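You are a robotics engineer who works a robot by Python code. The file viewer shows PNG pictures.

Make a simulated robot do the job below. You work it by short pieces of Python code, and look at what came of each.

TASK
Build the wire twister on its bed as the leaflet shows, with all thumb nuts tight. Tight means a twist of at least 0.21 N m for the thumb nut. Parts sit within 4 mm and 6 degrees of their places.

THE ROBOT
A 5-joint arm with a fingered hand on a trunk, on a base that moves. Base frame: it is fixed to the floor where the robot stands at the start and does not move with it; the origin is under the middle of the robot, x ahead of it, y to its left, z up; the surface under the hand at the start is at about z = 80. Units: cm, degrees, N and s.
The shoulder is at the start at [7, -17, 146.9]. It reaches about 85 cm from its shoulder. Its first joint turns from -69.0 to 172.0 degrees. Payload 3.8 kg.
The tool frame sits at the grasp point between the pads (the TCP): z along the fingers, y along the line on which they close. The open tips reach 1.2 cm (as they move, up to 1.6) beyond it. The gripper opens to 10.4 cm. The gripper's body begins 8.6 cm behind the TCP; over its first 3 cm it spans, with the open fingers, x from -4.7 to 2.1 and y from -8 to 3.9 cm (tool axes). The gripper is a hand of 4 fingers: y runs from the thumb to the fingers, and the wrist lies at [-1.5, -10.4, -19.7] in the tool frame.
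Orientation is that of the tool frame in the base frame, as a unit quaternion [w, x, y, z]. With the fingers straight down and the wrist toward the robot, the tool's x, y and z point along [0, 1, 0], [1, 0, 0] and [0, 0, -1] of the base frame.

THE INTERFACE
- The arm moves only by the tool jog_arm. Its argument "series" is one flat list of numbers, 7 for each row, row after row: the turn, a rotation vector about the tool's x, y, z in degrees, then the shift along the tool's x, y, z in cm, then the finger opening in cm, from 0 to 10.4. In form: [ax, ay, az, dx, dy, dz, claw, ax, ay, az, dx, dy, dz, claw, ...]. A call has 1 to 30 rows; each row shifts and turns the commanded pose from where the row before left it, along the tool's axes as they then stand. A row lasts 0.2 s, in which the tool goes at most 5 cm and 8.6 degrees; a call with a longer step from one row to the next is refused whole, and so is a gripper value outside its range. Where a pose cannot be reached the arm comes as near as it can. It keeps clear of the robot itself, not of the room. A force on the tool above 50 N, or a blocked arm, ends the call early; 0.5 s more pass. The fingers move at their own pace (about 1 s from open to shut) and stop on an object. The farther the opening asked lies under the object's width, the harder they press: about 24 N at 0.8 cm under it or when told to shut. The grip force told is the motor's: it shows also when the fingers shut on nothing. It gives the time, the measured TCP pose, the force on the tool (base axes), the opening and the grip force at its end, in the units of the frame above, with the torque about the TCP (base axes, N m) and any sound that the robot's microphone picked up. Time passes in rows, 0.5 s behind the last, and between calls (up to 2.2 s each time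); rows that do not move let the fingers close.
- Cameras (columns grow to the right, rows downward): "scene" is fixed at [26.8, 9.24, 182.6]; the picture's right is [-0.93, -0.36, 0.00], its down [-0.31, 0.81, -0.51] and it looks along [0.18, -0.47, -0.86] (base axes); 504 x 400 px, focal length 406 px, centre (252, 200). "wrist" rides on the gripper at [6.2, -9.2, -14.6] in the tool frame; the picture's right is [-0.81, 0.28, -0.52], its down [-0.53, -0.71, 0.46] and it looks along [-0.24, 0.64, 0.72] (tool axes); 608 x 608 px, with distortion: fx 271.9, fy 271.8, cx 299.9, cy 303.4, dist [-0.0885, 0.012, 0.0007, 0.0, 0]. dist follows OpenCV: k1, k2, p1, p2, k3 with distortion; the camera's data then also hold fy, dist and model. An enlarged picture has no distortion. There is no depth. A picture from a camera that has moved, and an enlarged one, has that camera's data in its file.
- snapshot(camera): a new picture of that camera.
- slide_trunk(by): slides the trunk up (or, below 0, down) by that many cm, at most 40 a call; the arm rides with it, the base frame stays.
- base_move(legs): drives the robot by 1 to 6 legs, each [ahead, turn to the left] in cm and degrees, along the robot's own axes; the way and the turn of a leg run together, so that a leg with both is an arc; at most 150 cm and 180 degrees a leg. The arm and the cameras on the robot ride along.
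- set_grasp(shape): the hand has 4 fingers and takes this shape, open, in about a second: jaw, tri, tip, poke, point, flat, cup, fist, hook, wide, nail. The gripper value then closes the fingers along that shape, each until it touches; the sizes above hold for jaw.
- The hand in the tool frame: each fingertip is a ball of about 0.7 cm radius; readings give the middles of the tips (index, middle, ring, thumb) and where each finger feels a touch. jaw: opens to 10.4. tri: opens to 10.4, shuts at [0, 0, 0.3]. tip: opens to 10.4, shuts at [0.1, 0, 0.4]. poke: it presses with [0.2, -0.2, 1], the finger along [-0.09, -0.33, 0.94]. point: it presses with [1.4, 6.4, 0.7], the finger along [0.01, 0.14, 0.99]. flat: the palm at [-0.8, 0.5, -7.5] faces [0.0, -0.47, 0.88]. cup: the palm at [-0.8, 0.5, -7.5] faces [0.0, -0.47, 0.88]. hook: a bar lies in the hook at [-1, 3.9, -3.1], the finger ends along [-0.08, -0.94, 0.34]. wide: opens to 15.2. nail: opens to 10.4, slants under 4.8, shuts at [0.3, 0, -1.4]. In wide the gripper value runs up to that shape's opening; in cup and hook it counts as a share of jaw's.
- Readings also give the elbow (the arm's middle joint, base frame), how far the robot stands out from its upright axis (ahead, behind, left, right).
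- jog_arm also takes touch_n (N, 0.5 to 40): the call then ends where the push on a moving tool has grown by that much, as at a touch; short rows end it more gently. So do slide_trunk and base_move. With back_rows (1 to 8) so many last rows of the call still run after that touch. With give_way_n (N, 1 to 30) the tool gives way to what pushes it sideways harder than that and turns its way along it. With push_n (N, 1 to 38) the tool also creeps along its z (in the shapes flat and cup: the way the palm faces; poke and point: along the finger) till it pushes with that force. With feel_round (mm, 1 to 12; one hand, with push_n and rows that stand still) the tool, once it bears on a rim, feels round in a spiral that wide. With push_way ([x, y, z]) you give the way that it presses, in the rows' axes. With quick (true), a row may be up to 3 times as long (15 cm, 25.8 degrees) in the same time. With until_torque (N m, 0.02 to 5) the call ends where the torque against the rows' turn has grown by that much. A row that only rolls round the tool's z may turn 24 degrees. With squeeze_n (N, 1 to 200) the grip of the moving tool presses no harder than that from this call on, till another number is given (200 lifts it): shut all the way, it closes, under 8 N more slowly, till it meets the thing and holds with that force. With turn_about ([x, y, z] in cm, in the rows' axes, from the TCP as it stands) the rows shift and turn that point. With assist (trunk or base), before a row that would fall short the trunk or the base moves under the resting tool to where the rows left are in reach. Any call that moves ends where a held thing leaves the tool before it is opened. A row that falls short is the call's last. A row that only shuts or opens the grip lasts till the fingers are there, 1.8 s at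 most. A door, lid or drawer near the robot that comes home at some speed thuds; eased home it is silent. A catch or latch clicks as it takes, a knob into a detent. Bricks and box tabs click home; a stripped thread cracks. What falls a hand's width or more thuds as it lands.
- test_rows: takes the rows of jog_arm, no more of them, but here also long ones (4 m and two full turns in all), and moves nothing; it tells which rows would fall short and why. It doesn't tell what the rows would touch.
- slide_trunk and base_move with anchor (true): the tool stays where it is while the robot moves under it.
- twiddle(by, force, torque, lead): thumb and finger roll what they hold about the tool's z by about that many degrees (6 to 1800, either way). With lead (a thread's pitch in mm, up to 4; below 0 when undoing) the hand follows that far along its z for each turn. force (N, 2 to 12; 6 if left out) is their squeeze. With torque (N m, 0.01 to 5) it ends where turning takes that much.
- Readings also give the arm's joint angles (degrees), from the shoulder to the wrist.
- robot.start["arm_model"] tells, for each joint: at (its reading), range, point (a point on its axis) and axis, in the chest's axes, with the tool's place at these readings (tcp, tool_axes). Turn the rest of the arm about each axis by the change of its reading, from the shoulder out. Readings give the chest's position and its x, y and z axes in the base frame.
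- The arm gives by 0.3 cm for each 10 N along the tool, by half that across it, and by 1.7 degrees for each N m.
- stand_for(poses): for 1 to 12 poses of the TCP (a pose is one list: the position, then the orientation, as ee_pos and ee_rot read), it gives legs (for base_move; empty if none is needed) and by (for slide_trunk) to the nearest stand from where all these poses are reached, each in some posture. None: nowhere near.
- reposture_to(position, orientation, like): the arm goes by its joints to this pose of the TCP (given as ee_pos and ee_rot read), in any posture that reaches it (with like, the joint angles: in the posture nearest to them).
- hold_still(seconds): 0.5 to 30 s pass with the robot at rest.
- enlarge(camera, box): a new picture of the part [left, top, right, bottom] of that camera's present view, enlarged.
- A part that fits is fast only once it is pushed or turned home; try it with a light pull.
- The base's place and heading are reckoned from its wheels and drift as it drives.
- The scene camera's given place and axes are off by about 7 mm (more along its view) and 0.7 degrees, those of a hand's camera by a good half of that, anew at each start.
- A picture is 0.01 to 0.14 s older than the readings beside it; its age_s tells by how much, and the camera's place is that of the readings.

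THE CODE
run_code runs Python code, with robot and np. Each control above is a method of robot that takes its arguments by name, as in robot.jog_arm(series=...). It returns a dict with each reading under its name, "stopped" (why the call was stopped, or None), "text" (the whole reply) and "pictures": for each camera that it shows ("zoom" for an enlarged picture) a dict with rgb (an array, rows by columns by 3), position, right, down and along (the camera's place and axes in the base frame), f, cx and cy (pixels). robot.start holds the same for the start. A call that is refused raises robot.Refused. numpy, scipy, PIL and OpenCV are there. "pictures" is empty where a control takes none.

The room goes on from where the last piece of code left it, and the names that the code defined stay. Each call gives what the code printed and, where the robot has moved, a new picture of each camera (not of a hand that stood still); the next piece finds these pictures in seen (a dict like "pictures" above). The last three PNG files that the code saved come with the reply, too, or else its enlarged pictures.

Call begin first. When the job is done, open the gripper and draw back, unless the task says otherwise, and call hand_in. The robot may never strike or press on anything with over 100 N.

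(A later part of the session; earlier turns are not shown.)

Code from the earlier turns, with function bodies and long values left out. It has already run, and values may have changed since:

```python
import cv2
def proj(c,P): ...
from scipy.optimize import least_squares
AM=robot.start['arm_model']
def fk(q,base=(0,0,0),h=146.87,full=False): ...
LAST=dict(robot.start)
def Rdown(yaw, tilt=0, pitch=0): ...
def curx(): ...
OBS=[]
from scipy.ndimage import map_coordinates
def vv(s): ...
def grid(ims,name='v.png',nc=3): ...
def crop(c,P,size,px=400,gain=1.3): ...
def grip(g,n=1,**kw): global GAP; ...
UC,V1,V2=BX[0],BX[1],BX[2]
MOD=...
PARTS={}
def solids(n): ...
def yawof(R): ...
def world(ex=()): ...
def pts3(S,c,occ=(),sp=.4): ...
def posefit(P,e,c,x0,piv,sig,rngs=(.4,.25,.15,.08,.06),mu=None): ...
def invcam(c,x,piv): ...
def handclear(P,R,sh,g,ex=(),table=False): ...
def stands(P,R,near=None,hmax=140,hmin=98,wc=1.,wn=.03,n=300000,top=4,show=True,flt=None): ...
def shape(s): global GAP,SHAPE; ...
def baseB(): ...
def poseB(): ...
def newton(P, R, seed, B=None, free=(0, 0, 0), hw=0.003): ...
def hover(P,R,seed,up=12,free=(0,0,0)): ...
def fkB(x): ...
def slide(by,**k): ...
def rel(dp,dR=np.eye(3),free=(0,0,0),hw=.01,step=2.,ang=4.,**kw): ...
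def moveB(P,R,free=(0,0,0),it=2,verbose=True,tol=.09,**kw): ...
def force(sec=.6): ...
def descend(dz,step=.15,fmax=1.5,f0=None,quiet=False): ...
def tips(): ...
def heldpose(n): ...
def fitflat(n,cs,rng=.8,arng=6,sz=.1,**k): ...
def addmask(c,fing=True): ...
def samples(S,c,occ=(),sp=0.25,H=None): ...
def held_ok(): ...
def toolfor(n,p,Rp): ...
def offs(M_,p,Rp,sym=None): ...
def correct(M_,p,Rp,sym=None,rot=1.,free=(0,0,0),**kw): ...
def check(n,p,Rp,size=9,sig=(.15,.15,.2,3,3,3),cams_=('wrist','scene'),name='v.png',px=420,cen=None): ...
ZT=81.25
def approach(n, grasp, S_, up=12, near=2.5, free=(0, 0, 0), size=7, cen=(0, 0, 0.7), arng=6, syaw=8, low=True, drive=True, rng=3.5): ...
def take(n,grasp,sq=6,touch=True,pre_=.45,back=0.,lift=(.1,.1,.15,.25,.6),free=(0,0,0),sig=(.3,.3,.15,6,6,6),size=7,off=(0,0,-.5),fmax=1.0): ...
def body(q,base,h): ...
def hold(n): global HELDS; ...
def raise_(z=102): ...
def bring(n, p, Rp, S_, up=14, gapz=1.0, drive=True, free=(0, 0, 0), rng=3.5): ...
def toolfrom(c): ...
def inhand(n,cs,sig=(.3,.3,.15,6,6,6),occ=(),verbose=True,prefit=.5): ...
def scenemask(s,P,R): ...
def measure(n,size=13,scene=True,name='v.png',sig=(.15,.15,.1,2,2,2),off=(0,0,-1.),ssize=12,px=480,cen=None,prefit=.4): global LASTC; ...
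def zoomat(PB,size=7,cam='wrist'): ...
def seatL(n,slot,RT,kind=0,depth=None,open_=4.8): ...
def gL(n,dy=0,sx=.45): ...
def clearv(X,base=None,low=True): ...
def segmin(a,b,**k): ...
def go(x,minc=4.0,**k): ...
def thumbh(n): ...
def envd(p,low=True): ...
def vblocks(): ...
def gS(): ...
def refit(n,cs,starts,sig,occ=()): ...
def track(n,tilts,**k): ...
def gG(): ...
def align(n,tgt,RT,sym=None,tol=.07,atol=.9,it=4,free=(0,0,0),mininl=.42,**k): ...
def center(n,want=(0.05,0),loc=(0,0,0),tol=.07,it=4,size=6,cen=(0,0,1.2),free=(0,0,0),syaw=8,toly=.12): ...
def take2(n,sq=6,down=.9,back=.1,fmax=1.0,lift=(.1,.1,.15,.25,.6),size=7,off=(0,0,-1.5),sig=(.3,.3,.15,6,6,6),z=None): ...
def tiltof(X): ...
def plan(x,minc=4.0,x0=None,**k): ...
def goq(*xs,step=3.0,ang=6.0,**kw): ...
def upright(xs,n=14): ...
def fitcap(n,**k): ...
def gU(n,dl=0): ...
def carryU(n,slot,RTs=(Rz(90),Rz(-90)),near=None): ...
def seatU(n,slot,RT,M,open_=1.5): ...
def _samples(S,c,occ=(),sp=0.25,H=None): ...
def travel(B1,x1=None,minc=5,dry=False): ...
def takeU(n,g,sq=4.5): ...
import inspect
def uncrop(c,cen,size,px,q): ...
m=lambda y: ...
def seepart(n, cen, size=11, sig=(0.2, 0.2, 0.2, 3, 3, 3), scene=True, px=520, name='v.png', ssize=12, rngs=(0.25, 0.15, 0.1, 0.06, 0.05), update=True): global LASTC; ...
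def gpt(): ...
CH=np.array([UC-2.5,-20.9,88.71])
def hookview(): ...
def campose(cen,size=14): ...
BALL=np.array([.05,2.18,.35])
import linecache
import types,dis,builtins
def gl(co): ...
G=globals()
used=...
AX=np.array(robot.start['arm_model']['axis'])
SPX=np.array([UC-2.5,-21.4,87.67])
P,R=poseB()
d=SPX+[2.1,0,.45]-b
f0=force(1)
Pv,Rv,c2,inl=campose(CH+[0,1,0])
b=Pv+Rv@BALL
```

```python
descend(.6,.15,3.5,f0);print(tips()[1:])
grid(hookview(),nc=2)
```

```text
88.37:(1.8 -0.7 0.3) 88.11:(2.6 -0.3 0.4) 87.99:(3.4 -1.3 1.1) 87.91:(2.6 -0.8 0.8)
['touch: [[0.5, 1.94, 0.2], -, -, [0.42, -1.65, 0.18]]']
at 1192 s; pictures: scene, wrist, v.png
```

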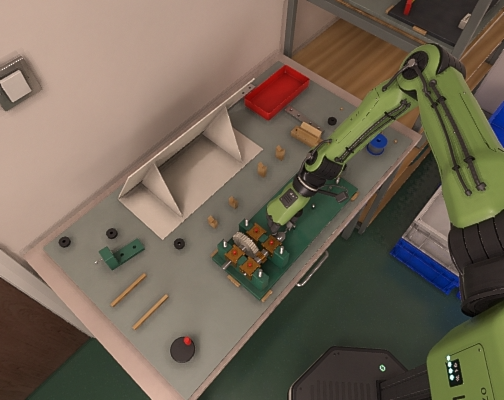

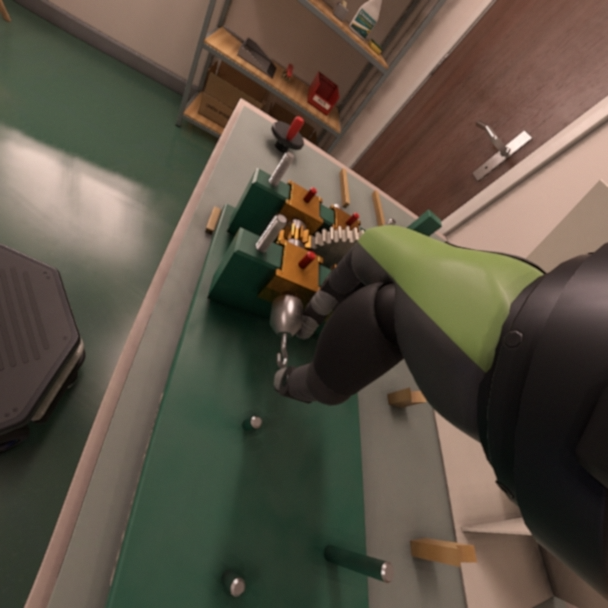

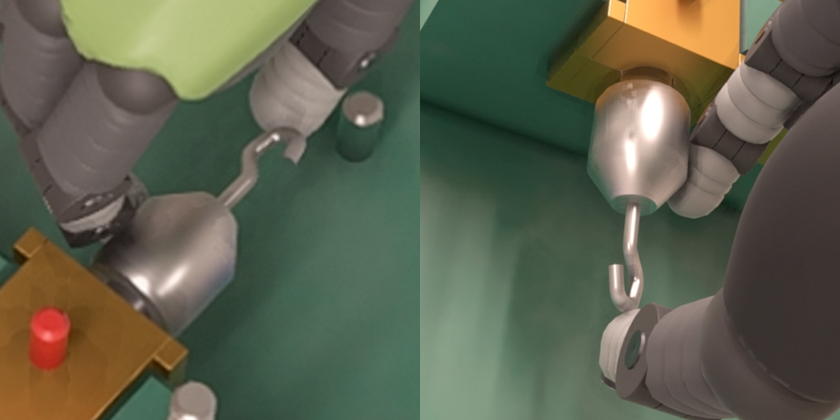

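```python
rel([.45,0,0],free=(2,2,2),hw=3);slide(.7)
P,R=poseB();rel(-R[:,1]*.3);grip(3.6,3);rel(-R[:,1]*.3);grip(4.2,3)
BALL=np.array([.05,2.78,.33]);print(tips())
HKC=np.array([UC-2.5,-23.8,87.67])
def hookcams():
    Pv,Rv,c2,inl=campose(CH+[0,0,0],13);return Pv,Rv,[c2,zoomat(HKC,10,'scene')]
Pv,Rv,hc=hookcams();print('ball',Pv+Rv@BALL)
grid([crop(c,HKC,5,600) for c in hc])
```

```text
!! stopped in row 2: the held thing left the tool; the commanded pose is now the measured one []
['fingertips: [[0.06, 2.79, 0.39], [-0.88, -0.31, -4.71], [-2.6, -0.67, -5.55], [-0.01, -2.89, 0.28]]']
ball [ 47.946 -21.404  88.296]
at 1198 s; pictures: scene, wrist, v.png
```

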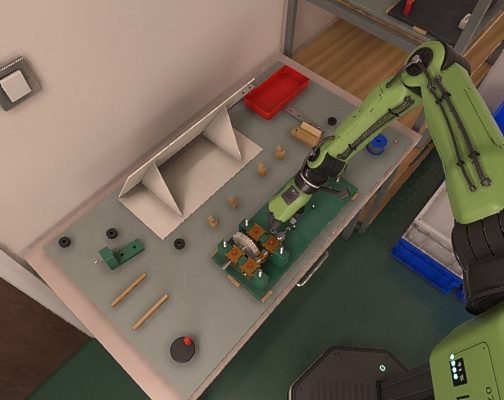

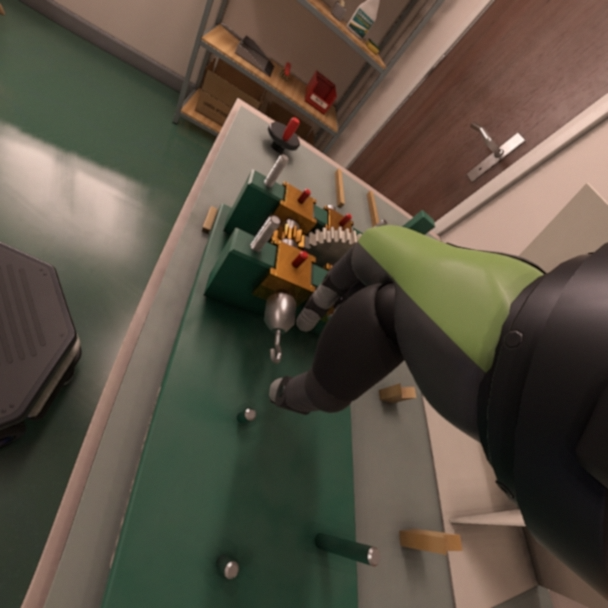

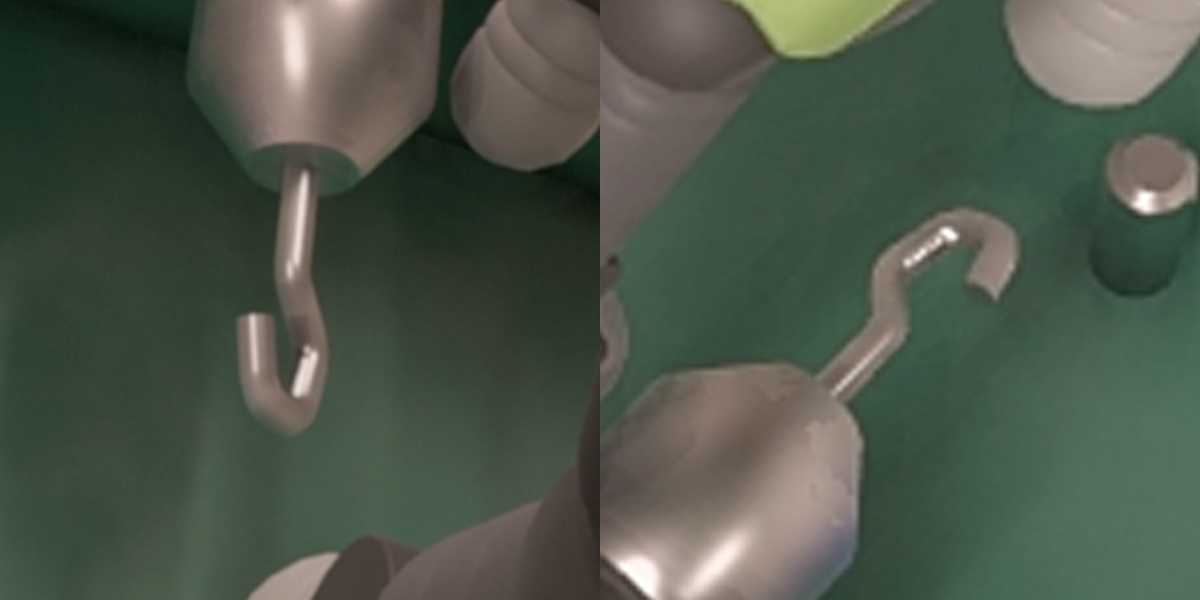

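```python
def tri2(cs,qs):
    f_=lambda p:np.concatenate([proj(c,p)[0]-q for c,q in zip(cs,qs)]);s_=least_squares(f_,HKC);return s_.x,abs(s_.fun).max()
hp=[]
for qw,qs in (((303,168),(232,388)),((293,275),(292,328)),((311,345),(289,275)),((288,420),(388,232)),((255,316),(382,290))):
    p_,e_=tri2(hc,[uncrop(hc[0],HKC,5,600,qw),uncrop(hc[1],HKC,5,600,qs)]);hp.append(p_);print(p_.round(2),round(e_,1))
d_=hp[4]-hp[2];print('tip direction from vertical',np.degrees(np.arctan2(d_[0],d_[2])))
```

```text
[ 45.91 -22.7   87.85] 0.5
[ 46.01 -23.58  87.64] 0.7
[ 46.36 -24.04  87.4 ] 0.1
[ 46.06 -24.85  87.65] 2.6
[ 45.55 -24.2   87.96] 0.0
tip direction from vertical -55.544910297573445
at 1198 s; pictures: none, as the robot has not moved
```

```python
HOOK=np.array([(0,-23.58),(-.4,-24.04),(-.35,-24.5),(0,-24.85),(.42,-24.72),(.58,-24.25)])
def hookpts(th,o=(46.03,87.68)):
    t=np.linspace(0,len(HOOK)-1,40);r_=np.interp(t,range(len(HOOK)),HOOK[:,0]);v_=np.interp(t,range(len(HOOK)),HOOK[:,1])
    return np.c_[o[0]+r_*np.sin(np.radians(th)),v_,o[1]+r_*np.cos(np.radians(th))]
def hookangle(cs,show=True):
    im=[cv2.GaussianBlur((c['rgb'][...,0].astype(float)-c['rgb'][...,1]),(0,0),c['f']/np.linalg.norm(HKC-c['position'])*.08) for c in cs];best=None
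    for th in np.arange(-100,101,2.):
        for du in (-.08,0,.08):
            for dv in (-.1,0,.1):
                P_=hookpts(th)+[du,dv,0];sc=sum(map_coordinates(np.clip(i,-30,10),proj(c,P_).T[::-1],order=1).mean() for i,c in zip(im,cs))
                if best is None or sc>best[0]: best=(sc,th,P_)
    if show:
        ims=[]
        for c in cs:
            i=crop(c,HKC,5,420);cc=proj(c,HKC)[0];s=420/(5*c['f']/((HKC-c['position'])@c['along']))
            for p in (proj(c,best[2])-cc)*s+210: cv2.circle(i,(int(p[0]),int(p[1])),1,(255,0,255),-1)
            ims.append(i)
        grid(ims)
    return best[1]
print('angle',hookangle(hc))
def stroke(dz):
    Pv,Rv,hc=hookcams();b=Pv+Rv@BALL;d=SPX+[1.85,0,dz/2]-b;rel([d[0],d[1],0]);slide(d[2]);f0=force(.6)
    for i in range(8):
        rel([-.1,0,0],free=(2,2,2),hw=3);f=force(.5)-f0
        if f[0]>1.4: break
    print(f,tips()[1:]);descend(dz,.15,3.5,f0);print(tips()[1:])
    rel([.45,0,0],free=(2,2,2),hw=3);slide(dz)
    Pv,Rv,hc=hookcams();th=hookangle(hc);print('angle',th);return th
th=stroke(.7)
```

```text
angle -56.0
[2.684 0.156 1.58 ] ['touch: [[0.53, 2.69, 0.39], -, -, -]']
88.13:(2.6 0.4 0.9) 88.07:(3.7 0.3 1.2) 87.88:(3.2 0.3 1.4) 87.70:(3.4 0.4 1.1) 87.66:(2.6 0.2 0.6)
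['touch: [[0.55, 2.72, 0.02], -, -, -]']
angle -54.0
at 1212 s; pictures: scene, wrist, v.png
```

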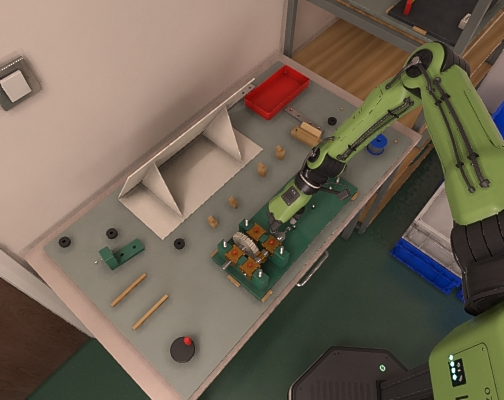

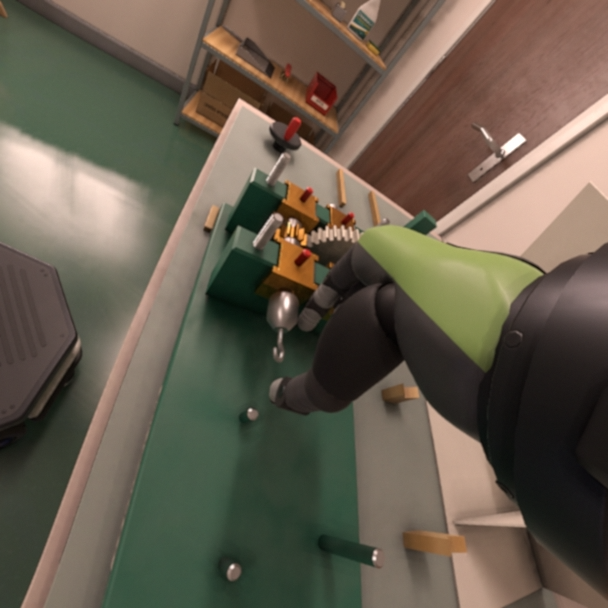

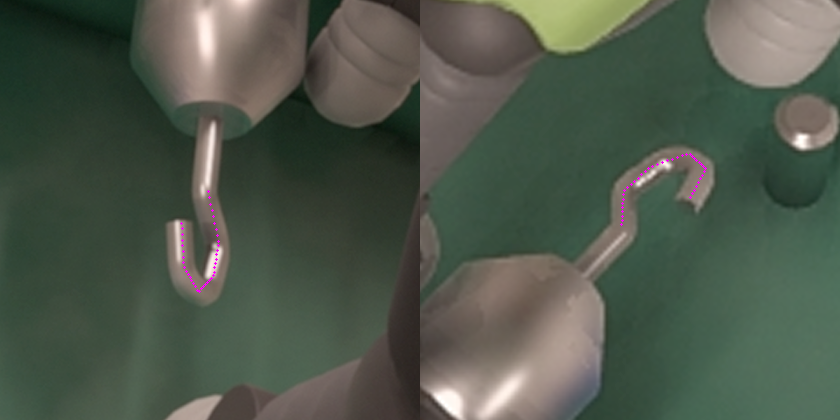

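```python
slide(7);grip(0.,4,squeeze_n=3);print(tips())
PIN=np.array([UC-2.5,-13.53,89.07])
for yaw in (70,80,90):
    R=Rdown(yaw);P=PIN+[-.4,0,1.1];x,ep,er=newton(P,R,curx());print(yaw,x.round(1),round(ep,2),handclear(P,R,'tip',0.,['spin']),handclear(P+[1.0,0,0],R,'tip',0.,['spin']))
R=Rdown(82);P=PIN+[-.45,0,1.1];x,y=hover(P,R,curx(),up=6);go(y);moveB(P+[0,0,2.5],R)
Pv,Rv,c2,inl=campose(PIN);print(Pv,inl)
grid([crop(c2,PIN,10,600),crop(zoomat(PIN,10,'scene'),PIN,10,600)])
```

```text
['fingertips: [[0.17, 0.58, 0.38], [-0.82, -0.27, -5.29], [-2.52, -0.54, -6.03], [0.01, -0.61, 0.28]]']
70 [-51.2 107.9 119.4  -9.8  82.4 128.2] 0.0 [('U4', 0.75), ('U1', 0.98), ('gear', 1.04)] [('gear', 0.13), ('U4', 0.75), ('U1', 0.98)]
80 [-51.6 109.9 115.8  -0.4  76.1 128.1] 0.0 [('U4', 0.72), ('U1', 0.96), ('gear', 1.15)] [('gear', 0.24), ('U4', 0.72), ('U1', 0.96)]
90 [-52.1 112.7 112.4   8.6  70.3 127.6] 0.0 [('U4', 0.71), ('U1', 0.96), ('gear', 1.15)] [('gear', 0.24), ('U4', 0.71), ('U1', 0.96)]
ik [-51.7 110.4 115.2   1.3  74.9 128. ] err 0.0 [ 0. -0.  0.]
moveB x [-51.8 109.5 115.1   1.1  74.  130.8] err [-0.057  0.093  0.02 ] [-0.272  0.311  0.102] F [0.0, 0.2, 0.3]
[ 45.644 -13.626  92.602] 0.7008069522036002
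at 1222 s; pictures: scene, wrist, v.png
```

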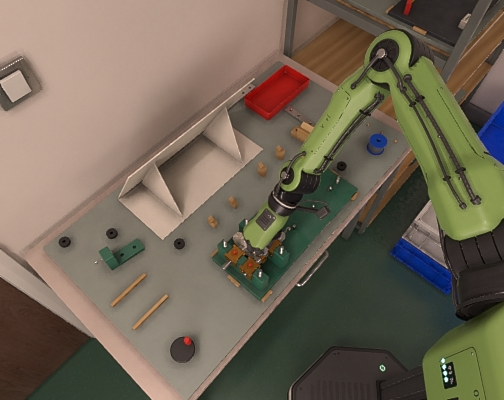

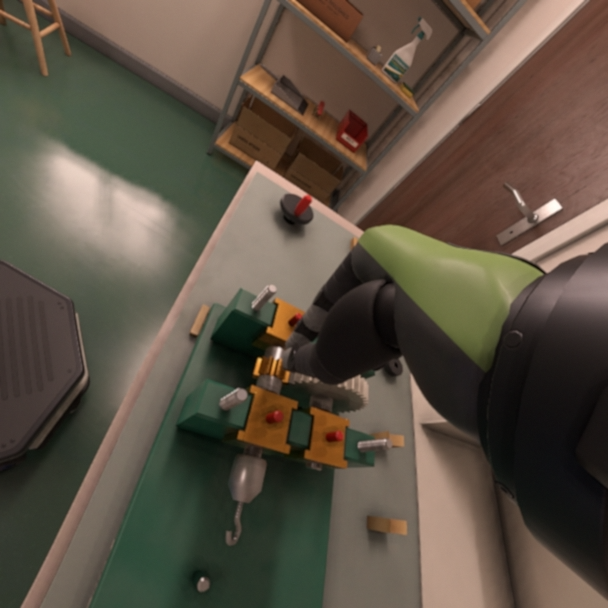

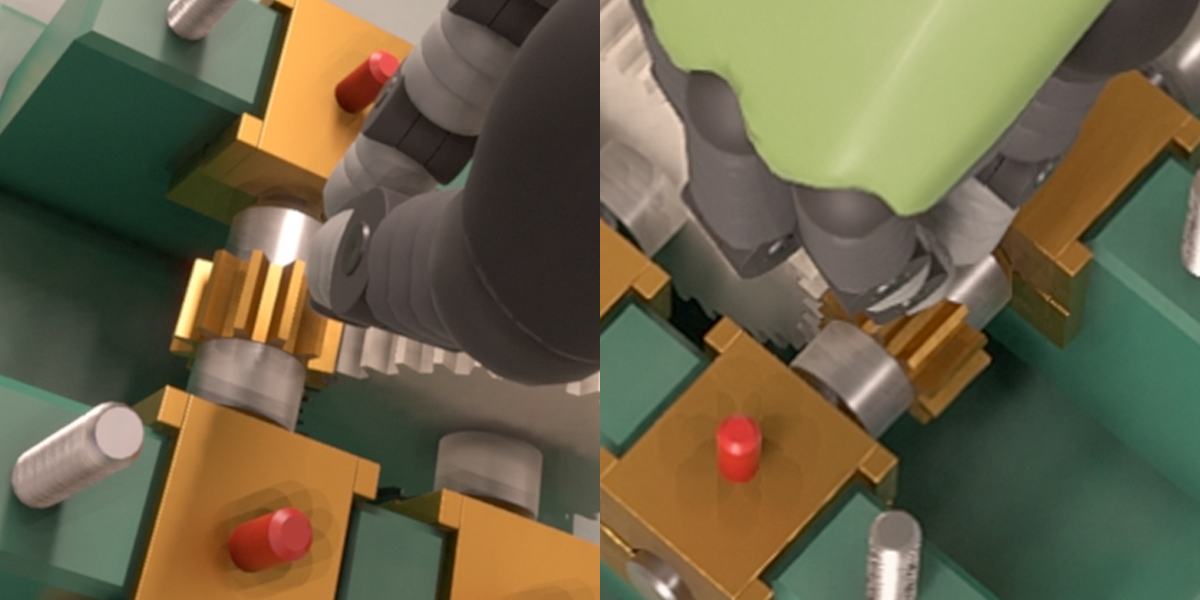

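```python
def hookcams():
    c=zoomat(HKC+[0,2,0],12);cen=HKC+[0,3,0];Pe,e,sm=pts3(world(),c,sp=.15);x,inl=posefit(Pe,e,c,np.zeros(6),cen,[.2,.2,.07,.12,.12,.2],rngs=(.4,.3,.2,.12,.08,.05,.05));c2=invcam(c,x,cen)
    return (*toolfrom(c2),[c2])
def pstroke(du,n=3):
    Pv,Rv,c2,inl=campose(PIN);d=PIN+[-.15-du/2,0,1.45]-Pv;rel([d[0],d[1],0]);f0=force(1);slide(d[2]);descend(1.0,.08,2.3,f0);print(tips()[1:])
    for i in range(n):
        rel([du/n,0,0],free=(2,2,2),hw=3,step=.25);f=force(.5)-f0;print(poseB()[0],f,tips()[1:])
        if np.linalg.norm(f)>9: break
        if f[2]<1.2 and i<n-1: descend(.16,.08,2.,f0)
    slide(1.2);Pv,Rv,hc=hookcams();th=hookangle(hc);print('angle',th);return th
th=pstroke(.75)
```

```text
90.51:(0.3 -0.3 -0.2) 90.51:(0.4 -0.4 -0.6) 90.27:(0.6 0.0 -0.3) 90.26:(0.2 -0.2 -0.5) 90.05:(0.3 -0.6 -0.2) 90.04:(0.3 -0.1 -0.6) 89.97:(-0.0 -0.0 -0.1) 89.98:(0.1 0.3 -0.1) 89.84:(-0.2 -0.2 1.9) 89.81:(0.4 -0.2 3.4)
[]
[ 45.658 -13.495  89.83 ] [-1.109  0.407  3.98 ] ['touch: [[0.01, 0.3, 0.63], -, -, -]']
[ 45.745 -13.545  89.99 ] [-3.177  0.59   4.77 ] ['touch: [[0.01, 0.26, 0.89], -, -, -]']
[ 46.032 -13.531  90.07 ] [-0.554  0.101  4.92 ] ['touch: [[0.07, 0.33, 0.76], -, -, -]']
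angle -36.0
at 1240 s; pictures: scene, wrist, v.png
```

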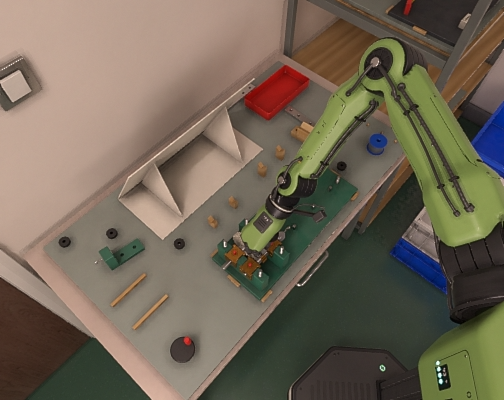

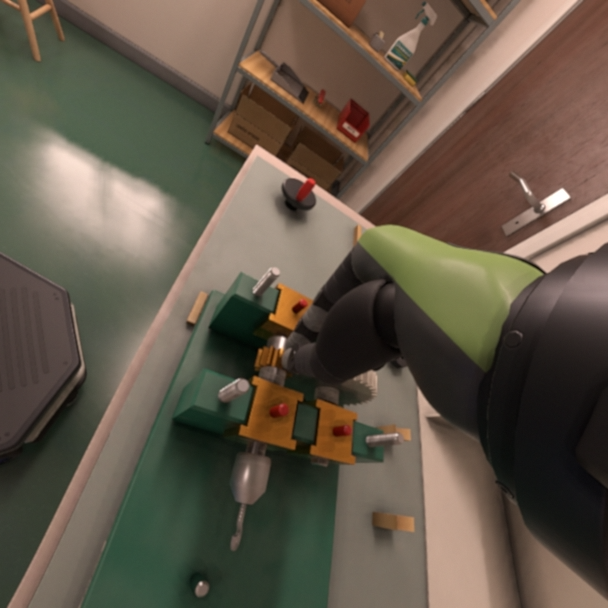

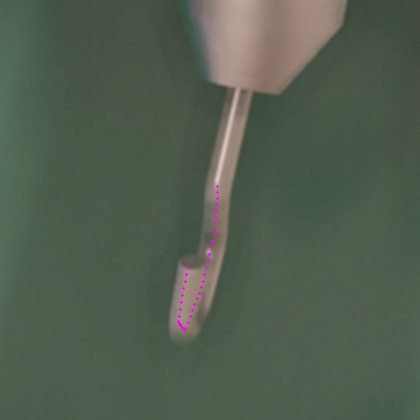

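```python
th=pstroke(.75)
if th<-8: th=pstroke(min(.75,.22-th*.027))
```

```text
90.80:(-0.1 0.1 0.3) 90.49:(0.1 0.3 0.1) 90.43:(0.1 0.3 -0.2) 90.44:(0.2 0.1 -0.5) 90.33:(0.1 0.4 -0.3) 90.20:(0.4 0.4 -0.2) 90.00:(0.0 -0.1 -0.1) 89.99:(0.1 0.1 -0.2) 89.74:(-0.2 0.4 -0.1) 89.87:(-0.3 -0.3 1.5) 89.87:(-0.2 -0.4 1.9) 89.84:(-0.4 -0.3 3.9)
[]
[ 45.577 -13.28   89.83 ] [-3.402 -0.18   4.97 ] ['touch: [[0.03, 0.16, 0.71], -, -, -]']
[ 45.817 -13.46   89.89 ] [-1.398  0.143  6.01 ] ['touch: [[0.13, 0.17, 0.77], -, -, -]']
[ 46.291 -13.399  89.96 ] [-1.569  0.798  5.5  ] ['touch: [[0.07, 0.31, 0.83], -, -, -]']
angle -20.0
90.54:(-0.1 0.2 0.2) 90.55:(-0.4 -0.0 0.3) 90.35:(-0.5 0.3 0.3) 90.28:(-0.4 0.2 0.3) 90.15:(-0.1 0.2 0.7) 90.14:(-0.1 0.0 0.4) 90.06:(-0.2 -0.1 0.2) 90.02:(-1.0 -0.3 3.5)
[]
[ 45.738 -13.505  90.05 ] [-1.231  0.54   0.34 ] []
90.05:(-0.9 0.2 0.7) 90.01:(-0.7 0.6 3.2)
[ 45.899 -13.447  89.99 ] [-2.694  0.427  4.18 ] ['touch: [[0.03, 0.31, 0.71], -, -, -]']
[ 46.235 -13.293  89.98 ] [-0.73   1.048  5.25 ] ['touch: [[0.18, 0.28, 0.81], -, -, -]']
angle -28.0
at 1277 s; pictures: scene, wrist, v.png
```

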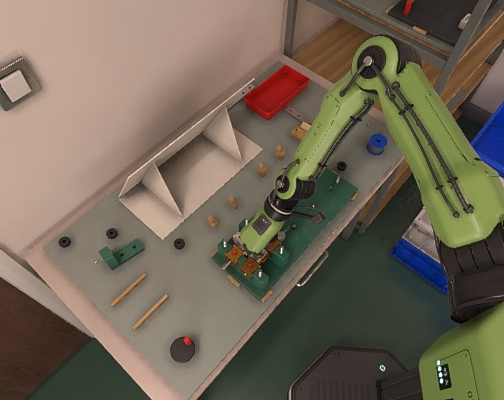

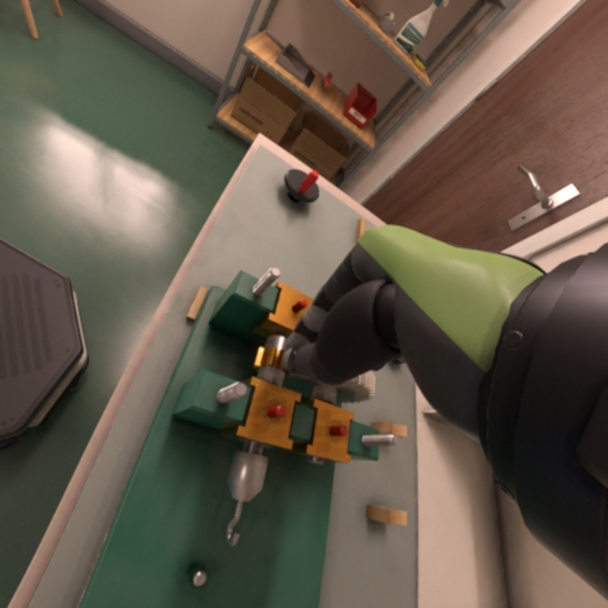

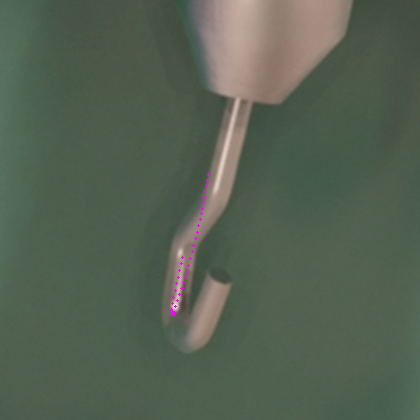

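```python
slide(3)
Pv,Rv,hc=hookcams();hc.append(zoomat(HKC,10,'scene'))
grid([crop(c,HKC,5,600) for c in hc])
```

```text
at 1278 s; pictures: scene, wrist, v.png
```

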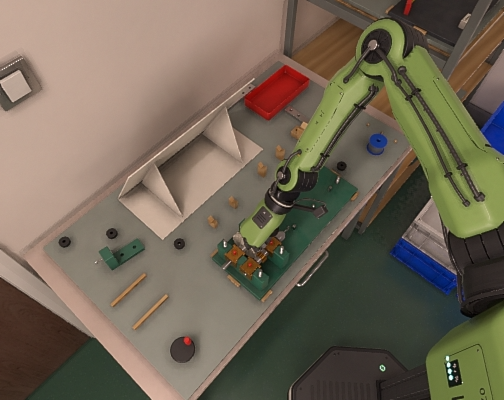

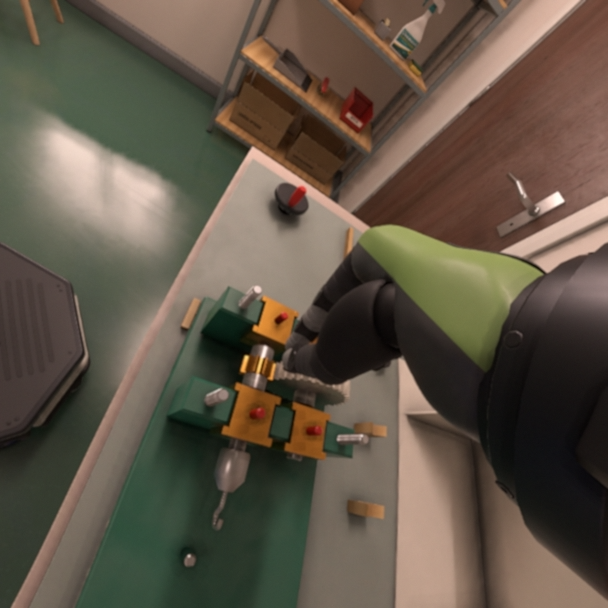

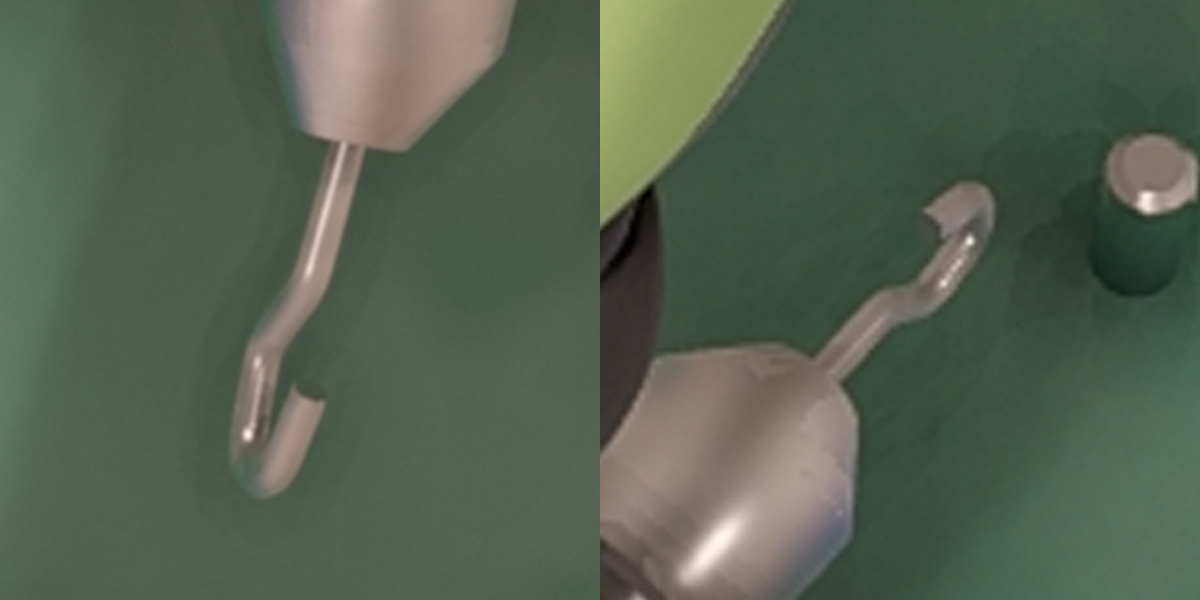

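```python
hp=[]
for qw,qs in (((310,287),(287,308)),((265,352),(328,297)),((261,478),(378,203)),((310,390),(331,224))):
    p_,e_=tri2(hc,[uncrop(hc[0],HKC,5,600,qw),uncrop(hc[1],HKC,5,600,qs)]);hp.append(p_);print(p_.round(2),round(e_,1))
d_=hp[3]-hp[1];print('tip direction from vertical',np.degrees(np.arctan2(d_[0],d_[2])))
for c in hc: e=c['position']-HKC;print(np.degrees(np.arctan2(e[0],e[2])))
```

```text
[ 46.16 -23.72  87.6 ] 0.7
[ 46.1  -24.24  87.12] 0.9
[ 46.16 -24.93  87.7 ] 0.2
[ 46.18 -24.28  88.2 ] 0.2
tip direction from vertical 4.439914726446745
-19.957675143661852
-14.222617722090733
at 1278 s; pictures: none, as the robot has not moved
```

```python
raise_(104)
shape('nail');ims=[]
for g_ in (4.8,3.4,2.4,1.4):
    grip(g_,6,squeeze_n=200);print(g_,LAST['finger_gap'],tips())
    P,R=poseB();ims.append(crop(zoomat(P+R@[0,0,-1.5],9,'scene'),P+R@[0,0,-1.5],9,400));ims.append(crop(zoomat(P+R@[0,0,-1.],9),P+R@[0,0,-1.],9,400))
grid(ims[0::2]+ims[1::2],nc=4)
print(MOD[PARTS['T1']['k']][0] if not isinstance(MOD[PARTS['T1']['k']][0],tuple) else '')
```

```text
raised to [ 46.3 -13.7 104. ]
4.8 4.8 ['fingertips: [[0.07, 3.14, -1.4], [-0.89, -0.28, -4.64], [-2.51, -0.69, -5.46], [0.1, -3.19, -1.48]]']
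3.4 3.28 ['fingertips: [[0.2, 2.36, -1.3], [-0.81, -0.44, -4.68], [-2.51, -0.69, -5.46], [0.18, -2.54, -1.47]]']
2.4 2.36 ['fingertips: [[0.19, 1.83, -1.43], [-0.81, -0.44, -4.68], [-2.51, -0.75, -5.6], [0.17, -1.99, -1.54]]']
1.4 1.46 ['fingertips: [[0.28, 1.37, -1.34], [-0.81, -0.44, -4.68], [-2.47, -0.69, -5.51], [0.29, -1.55, -1.55]]']
[[-7.55 -1.2   0.  ]
 [-7.55 -1.2   0.85]
 [-7.55  1.2   0.  ]
 [-7.55  1.2   0.85]
 [ 7.55 -1.2   0.  ]
 [ 7.55 -1.2   0.85]
 [ 7.55  1.2   0.  ]
 [ 7.55  1.2   0.85]]
at 1289 s; pictures: scene, wrist, v.png
```

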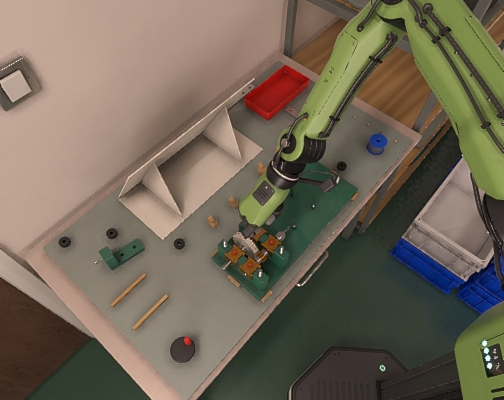

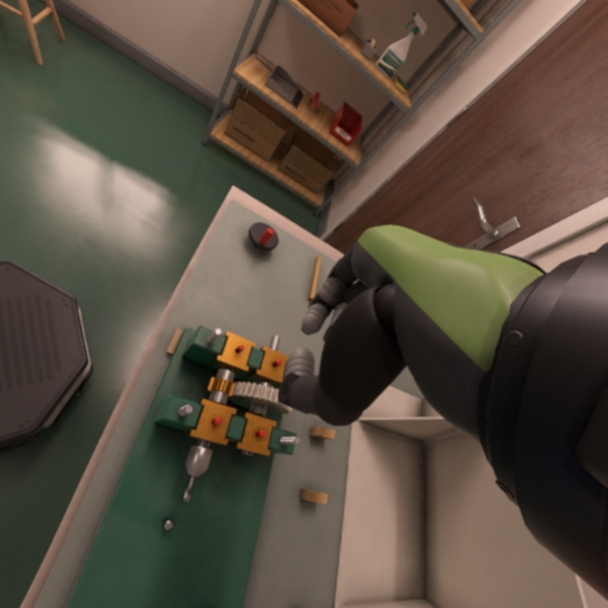

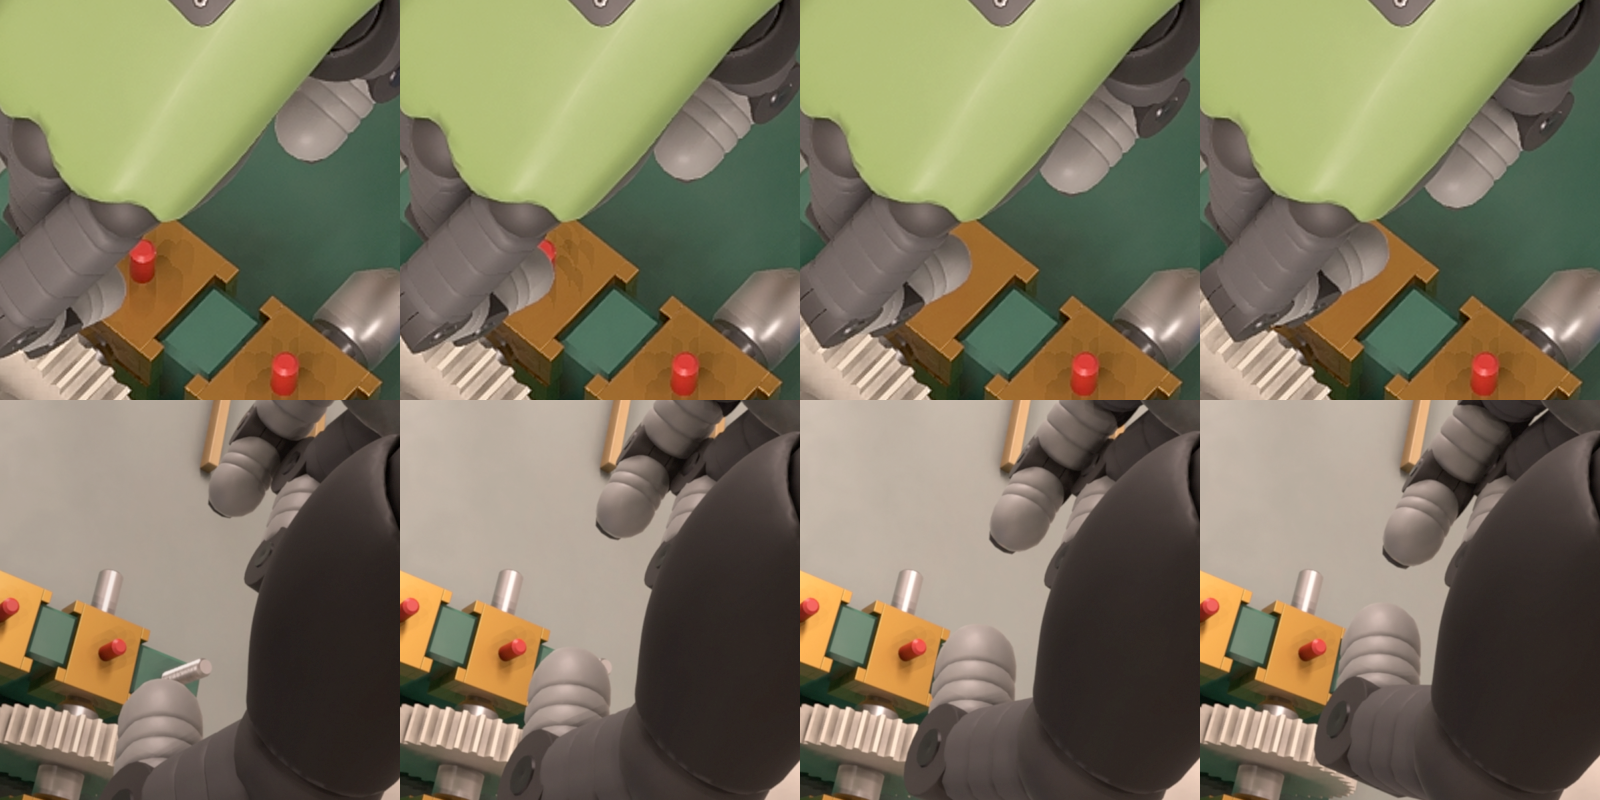

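```python
shape('tri');grip(3.2,6);print(tips());grip(2.2,4);print(tips())
ZSTR=89.25
for n in ('T1','T2'):
    a=PARTS[n];print(n,a['p'],yawof(a['R']))
    for dl in (90,-90):
        R=Rdown(yawof(a['R'])+dl);print('  pick',dl,handclear(a['p']*[1,1,0]+[0,0,ZT+1.22],R,'tri',3.2,[n]))
for V_ in (V1,V2):
    for yaw in (90,-90):
        for sh in ('tri','tip'):
            print('place',V_,yaw,sh,handclear(np.array([UC,V_,ZSTR+1.22]),Rdown(yaw),sh,2.2),handclear(np.array([UC,V_,ZSTR+1.22]),Rdown(yaw),sh,2.8)[:1])
for s in solids('gear'): print(vv(s).min(0).round(2),vv(s).max(0).round(2))
```

```text
['fingertips: [[0.87, 2.25, 0.47], [-0.87, 2.35, 0.35], [-2.47, -0.69, -5.51], [-0.04, -2.39, 0.29]]']
['fingertips: [[0.74, 1.84, 0.37], [-0.92, 1.8, 0.34], [-2.5, -0.71, -5.52], [-0.01, -1.93, 0.31]]']
T1 [ 68.58 -61.6   81.15] -1.7999999999999998
  pick 90 [('guide', -0.21), ('tray', 4.95), ('N3', 5.12)]
  pick -90 [('guide', 0.55), ('N3', 4.22), ('tray', 6.88)]
T2 [ 91.485 -54.524  81.15 ] 90.19313760662422
  pick 90 [('wall', -6.31), ('tray', -1.88), ('leaf', 7.24)]
  pick -90 [('tray', -1.1), ('wall', -0.33), ('leaf', 1.89)]
place -9.472682324446032 90 tri [('gear', 0.0), ('U1', 0.17), ('U2', 0.17)] [('gear', -0.05)]
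place -9.472682324446032 90 tip [('gear', 0.0), ('U1', 0.34), ('U2', 0.34)] [('gear', -0.05)]
place -9.472682324446032 -90 tri [('gear', -0.73), ('U1', 0.17), ('U2', 0.17)] [('gear', -0.73)]
place -9.472682324446032 -90 tip [('gear', 0.06), ('U2', 0.34), ('U1', 0.34)] [('gear', -0.06)]
place -17.492512079243603 90 tri [('gear', -0.74), ('U3', 0.17), ('U4', 0.17)] [('gear', -0.75)]
place -17.492512079243603 90 tip [('gear', 0.26), ('U3', 0.34), ('U4', 0.34)] [('gear', -0.02)]
place -17.492512079243603 -90 tri [('gear', 0.04), ('U3', 0.17), ('U4', 0.17)] [('gear', -0.05)]
place -17.492512079243603 -90 tip [('gear', 0.04), ('U3', 0.34), ('U4', 0.34)] [('gear', -0.05)]
[ 50.5  -19.54  87.06] [51.7  -5.04 88.26]
[ 50.15 -15.54  86.71] [ 52.06 -11.38  88.61]
[ 47.2  -14.17  83.73] [ 55.   -12.76  91.58]
at 1294 s; pictures: scene, wrist
```

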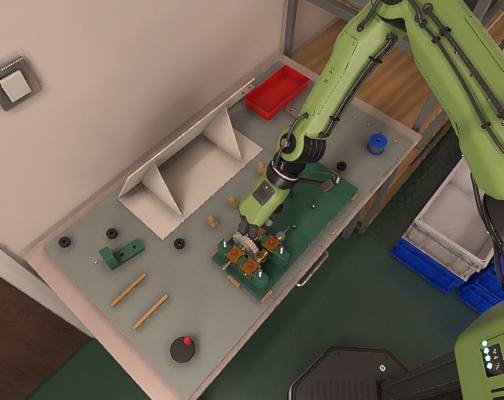

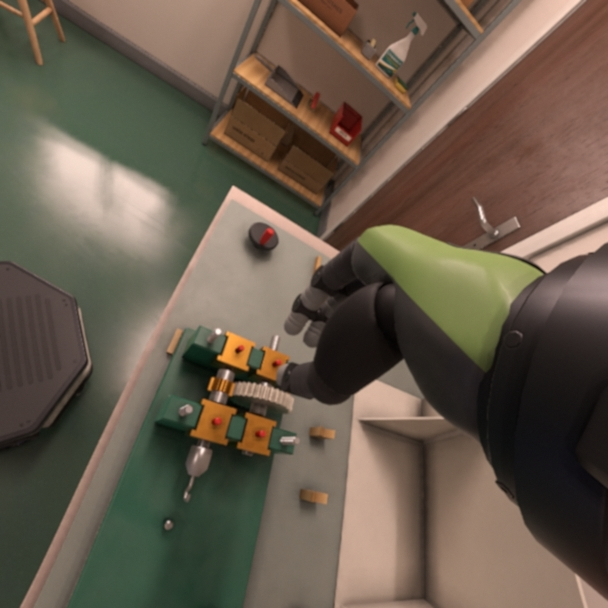

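```python
def gT(n,dl,dx=0.): 
    return lambda:(PARTS[n]['p']*[1,1,0]+PARTS[n]['R']@[dx,0,0]+[0,0,ZT+1.22],Rdown(yawof(PARTS[n]['R'])+dl))
print('pick T1');ST1=stands(*gT('T1',-90)(),near=baseB(),wc=.6,top=4)
print('place right');SR=stands(np.array([UC,V2,ZSTR+1.22]),Rdown(-90),top=4,hmax=138)
print('place left');SL=stands(np.array([UC,V1,ZSTR+1.22]),Rdown(90),top=3,hmax=138)
print('pick T2');ST2=stands(*gT('T2',-90,3.5)(),wc=.6,top=4)
print(OBS)
```

```text
pick T1
  B [  3. -36.  39.] x [ 22.  37.  35. -77. 110. 139.] cl 6.7 dh 1.4 dr 0.9 dq 4.7 sc 4.7
  B [  9. -18.  24.] x [ 21.  40.  38. -70.  97. 137.] cl 6.7 dh 1.4 dr 1.0 dq 4.9 sc 5.1
  B [ -3. -52.  52.] x [ 32.  40.  30. -87. 115. 134.] cl 6.7 dh 2.0 dr 1.0 dq 5.1 sc 6.3
  B [10. -0. 13.] x [ 42.  50.  31. -72.  71. 121.] cl 6.7 dh 4.2 dr 1.8 dq 8.3 sc 9.6
place right
  B [-8. 39. 13.] x [ 31.  44.  35. -67.  79. 138.] cl 12.7 dh 2.1 dr 1.1 dq 5.4 sc 6.2
  B [10. 55. -9.] x [ 35.  40.  35. -57.  61. 138.] cl 12.7 dh 1.9 dr 1.3 dq 6.2 sc 6.6
  B [-23.  10.  40.] x [ 31.  44.  35. -83. 101. 138.] cl 12.7 dh 2.4 dr 1.2 dq 5.5 sc 6.7
  B [-26.  -8.  54.] x [ 36.  44.  29. -88. 110. 137.] cl 12.7 dh 2.5 dr 1.2 dq 5.9 sc 7.5
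place left
  B [ -2. -34.  59.] x [-44. 125. 113.  -1. 102. 121.] cl 12.7 dh 1.3 dr 0.3 dq 4.7 sc 3.4
  B [ -1. -16.  41.] x [-45. 122. 119.   4.  84. 122.] cl 12.7 dh 1.4 dr 0.2 dq 4.9 sc 3.6
  B [  6. -48.  76.] x [-47. 128. 116. -16. 117. 122.] cl 12.7 dh 0.9 dr 0.4 dq 4.7 sc 4.0
pick T2
  B [ 11. -52.  31.] x [ 53.  19.  22. -41.  19. 129.] cl 3.9 dh 2.4 dr 2.0 dq 14.1 sc 12.9
  B [ 11. -39.   8.] x [ 69.   5.  29. -61.   3. 110.] cl 3.9 dh 73.0 dr 108.2 dq 167.4 sc 19.3
  B [  7. -49. 110.] x [103. 124.  20. -67. -19. 101.] cl 2.2 dh 10.2 dr 3.9 dq 26.4 sc 21.6
  B [  9. -32.  91.] x [111. 116.  29. -77. -32.  98.] cl -1.2 dh 4.8 dr 2.0 dq 12.2 sc 116.4
[('s1', 'a0', array([594.384, 934.758])), ('s1', 'a1', array([ 413.91 , 1104.597])), ('s1', 'a2', array([314.831, 589.141])), ('s1', 'a3', array([862.811, 677.138])), ('s1', 'a4', array([1220.697,  525.292])), ('s2', 'a0', array([830.301, 733.102])), ('s2', 'a1', array([760.6  , 765.681])), ('s2', 'a2', array([841.258, 628.06 ])), ('s2', 'a3', array([ 845.682, 1046.938])), ('s2', 'a4', array([1277.383,  793.409])), ('s3', 'a0', array([ 860.309, 1125.283])), ('s3', 'a1', array([ 723.226, 1292.867])), ('s3', 'a2', array([421.085, 938.804])), ('s3', 'a3', array([630.782, 566.864])), ('s3', 'a4', array([1099.117,  555.315])), ('s3', 'a6', array([1366.345,  713.415])), ('s4', 'a0', array([1011.153,  897.786])), ('s4', 'a1', array([958.214, 977.684])), ('s4', 'a2', array([866.753, 922.342])), ('s4', 'a3', array([ 635.796, 1078.738])), ('s4', 'a4', array([1178.278,  850.815])), ('p1', 'a0', array([1022.772, 1278.598])), ('p1', 'a1', array([ 911.181, 1313.009])), ('p1', 'a2', array([ 663.93 , 1138.665])), ('p1', 'a4', array([826.146, 757.728])), ('p1', 'a5', array([623.323, 481.771])), ('p1', 'a6', array([1082.391,  721.519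])), ('p2', 'a2', array([ 699.017, 1306.216])), ('p2', 'a4', array([619.335, 829.643])), ('p2', 'a5', array([757.26 , 833.265])), ('p2', 'a6', array([927.74 , 673.314])), ('p3', 'a0', array([1283.53 , 1461.366])), ('p3', 'a2', array([ 725.735, 1436.567])), ('p3', 'a4', array([357.318, 920.927])), ('p3', 'a5', array([ 857.642, 1093.78 ])), ('p3', 'a6', array([690.633, 600.778])), ('s5', 'a0', array([1354.919, 1496.493])), ('s5', 'a1', array([1186.016, 1503.126])), ('s5', 'a4', array([196.207, 976.332])), ('s5', 'a5', array([ 921.509, 1200.177])), ('s5', 'a6', array([549.417, 553.188])), ('post', 'a2', array([ 869.06 , 1313.704])), ('post', 'a4', array([ 779.788, 1010.879])), ('post', 'a5', array([1011.202,  741.641])), ('post', 'a6', array([988.714, 929.747]))]
at 1294 s; pictures: none, as the robot has not moved
```

```python
grip(3.2,3)
g=gT('T1',-90)
approach('T1',g,ST1[0],up=8,near=3,size=17,cen=(0,0,.5),arng=3,syaw=3)
```

```text
legs [[0.0, 70.0], [-25.0, 0.0], [0.0, -68.0]] carry 0 clear 14.6 gap 13.0
base [  2.8 -36.2  39.2] 
ik [ 21.8  37.4  36.8 -78.4 110.6 138.8] err 0.0 [ 0.  0. -0.]
Traceback (most recent call last):
  File "code146", line 3, in <module>
    approach('T1',g,ST1[0],up=8,near=3,size=17,cen=(0,0,.5),arng=3,syaw=3)
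    ~~~~~~~~^^^^^^^^^^^^^^^^^^^^^^^^^^^^^^^^^^^^^^^^^^^^^^^^^^^^^^^^^^^^^^
  File "code54", line 5, in approach
    P,R=grasp();x,y=hover(P,R,S_['x'],up,free);r=go(y,low=low);c=locate(rng=rng)
                                                 ~~^^^^^^^^^^^
  File "code61", line 26, in go
    if c<0: raise Exception('target too close %.1f'%c)
            ^^^^^^^^^^^^^^^^^^^^^^^^^^^^^^^^^^^^^^^^^^
Exception: target too close -0.6
at 1304 s; pictures: scene, wrist
```

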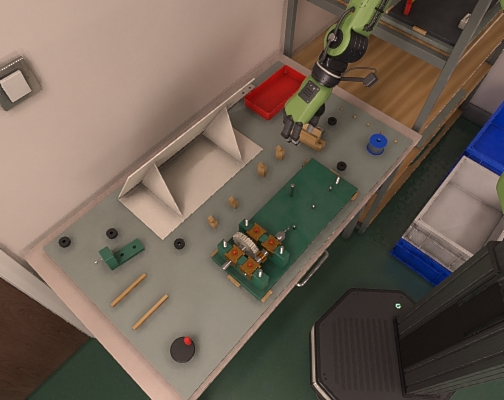

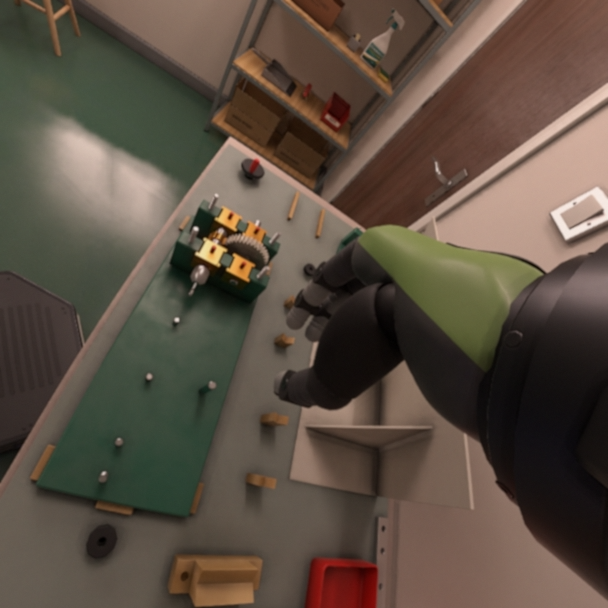

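```python
approach('T1',g,ST1[0],up=13,near=6,size=17,cen=(0,0,.5),arng=3,syaw=3,drive=False)
```

```text
ik [ 21.8  37.4  36.8 -78.4 110.6 138.8] err 0.0 [ 0.  0. -0.]
locate d [ 0.216  0.133 -0.009  0.032 -0.019  0.36 ] score 0.75/0.50 inl 0.34 n 742 base [  2.841 -36.185  38.929]
T1 [ 68.37  -61.656  81.133  -1.654] inl 0.78 n 272
hand clearance [('guide', 0.55), ('N3', 4.02), ('tray', 7.08)]
ik [ 21.3  37.2  37.9 -78.8 110.6 138.8] [ 0.  0. -0.] (6.9, 'leaf')
moveB x [ 21.8  37.2  36.9 -78.1 110.3 144.9] err [0.006 0.012 0.05 ] [-0.113 -0.021  0.08 ] F [-0.4, 0.2, 0.1]
T1 [ 68.303 -61.761  81.095  -1.885] inl 0.85 n 216
at 1319 s; pictures: scene, wrist, v.png
```

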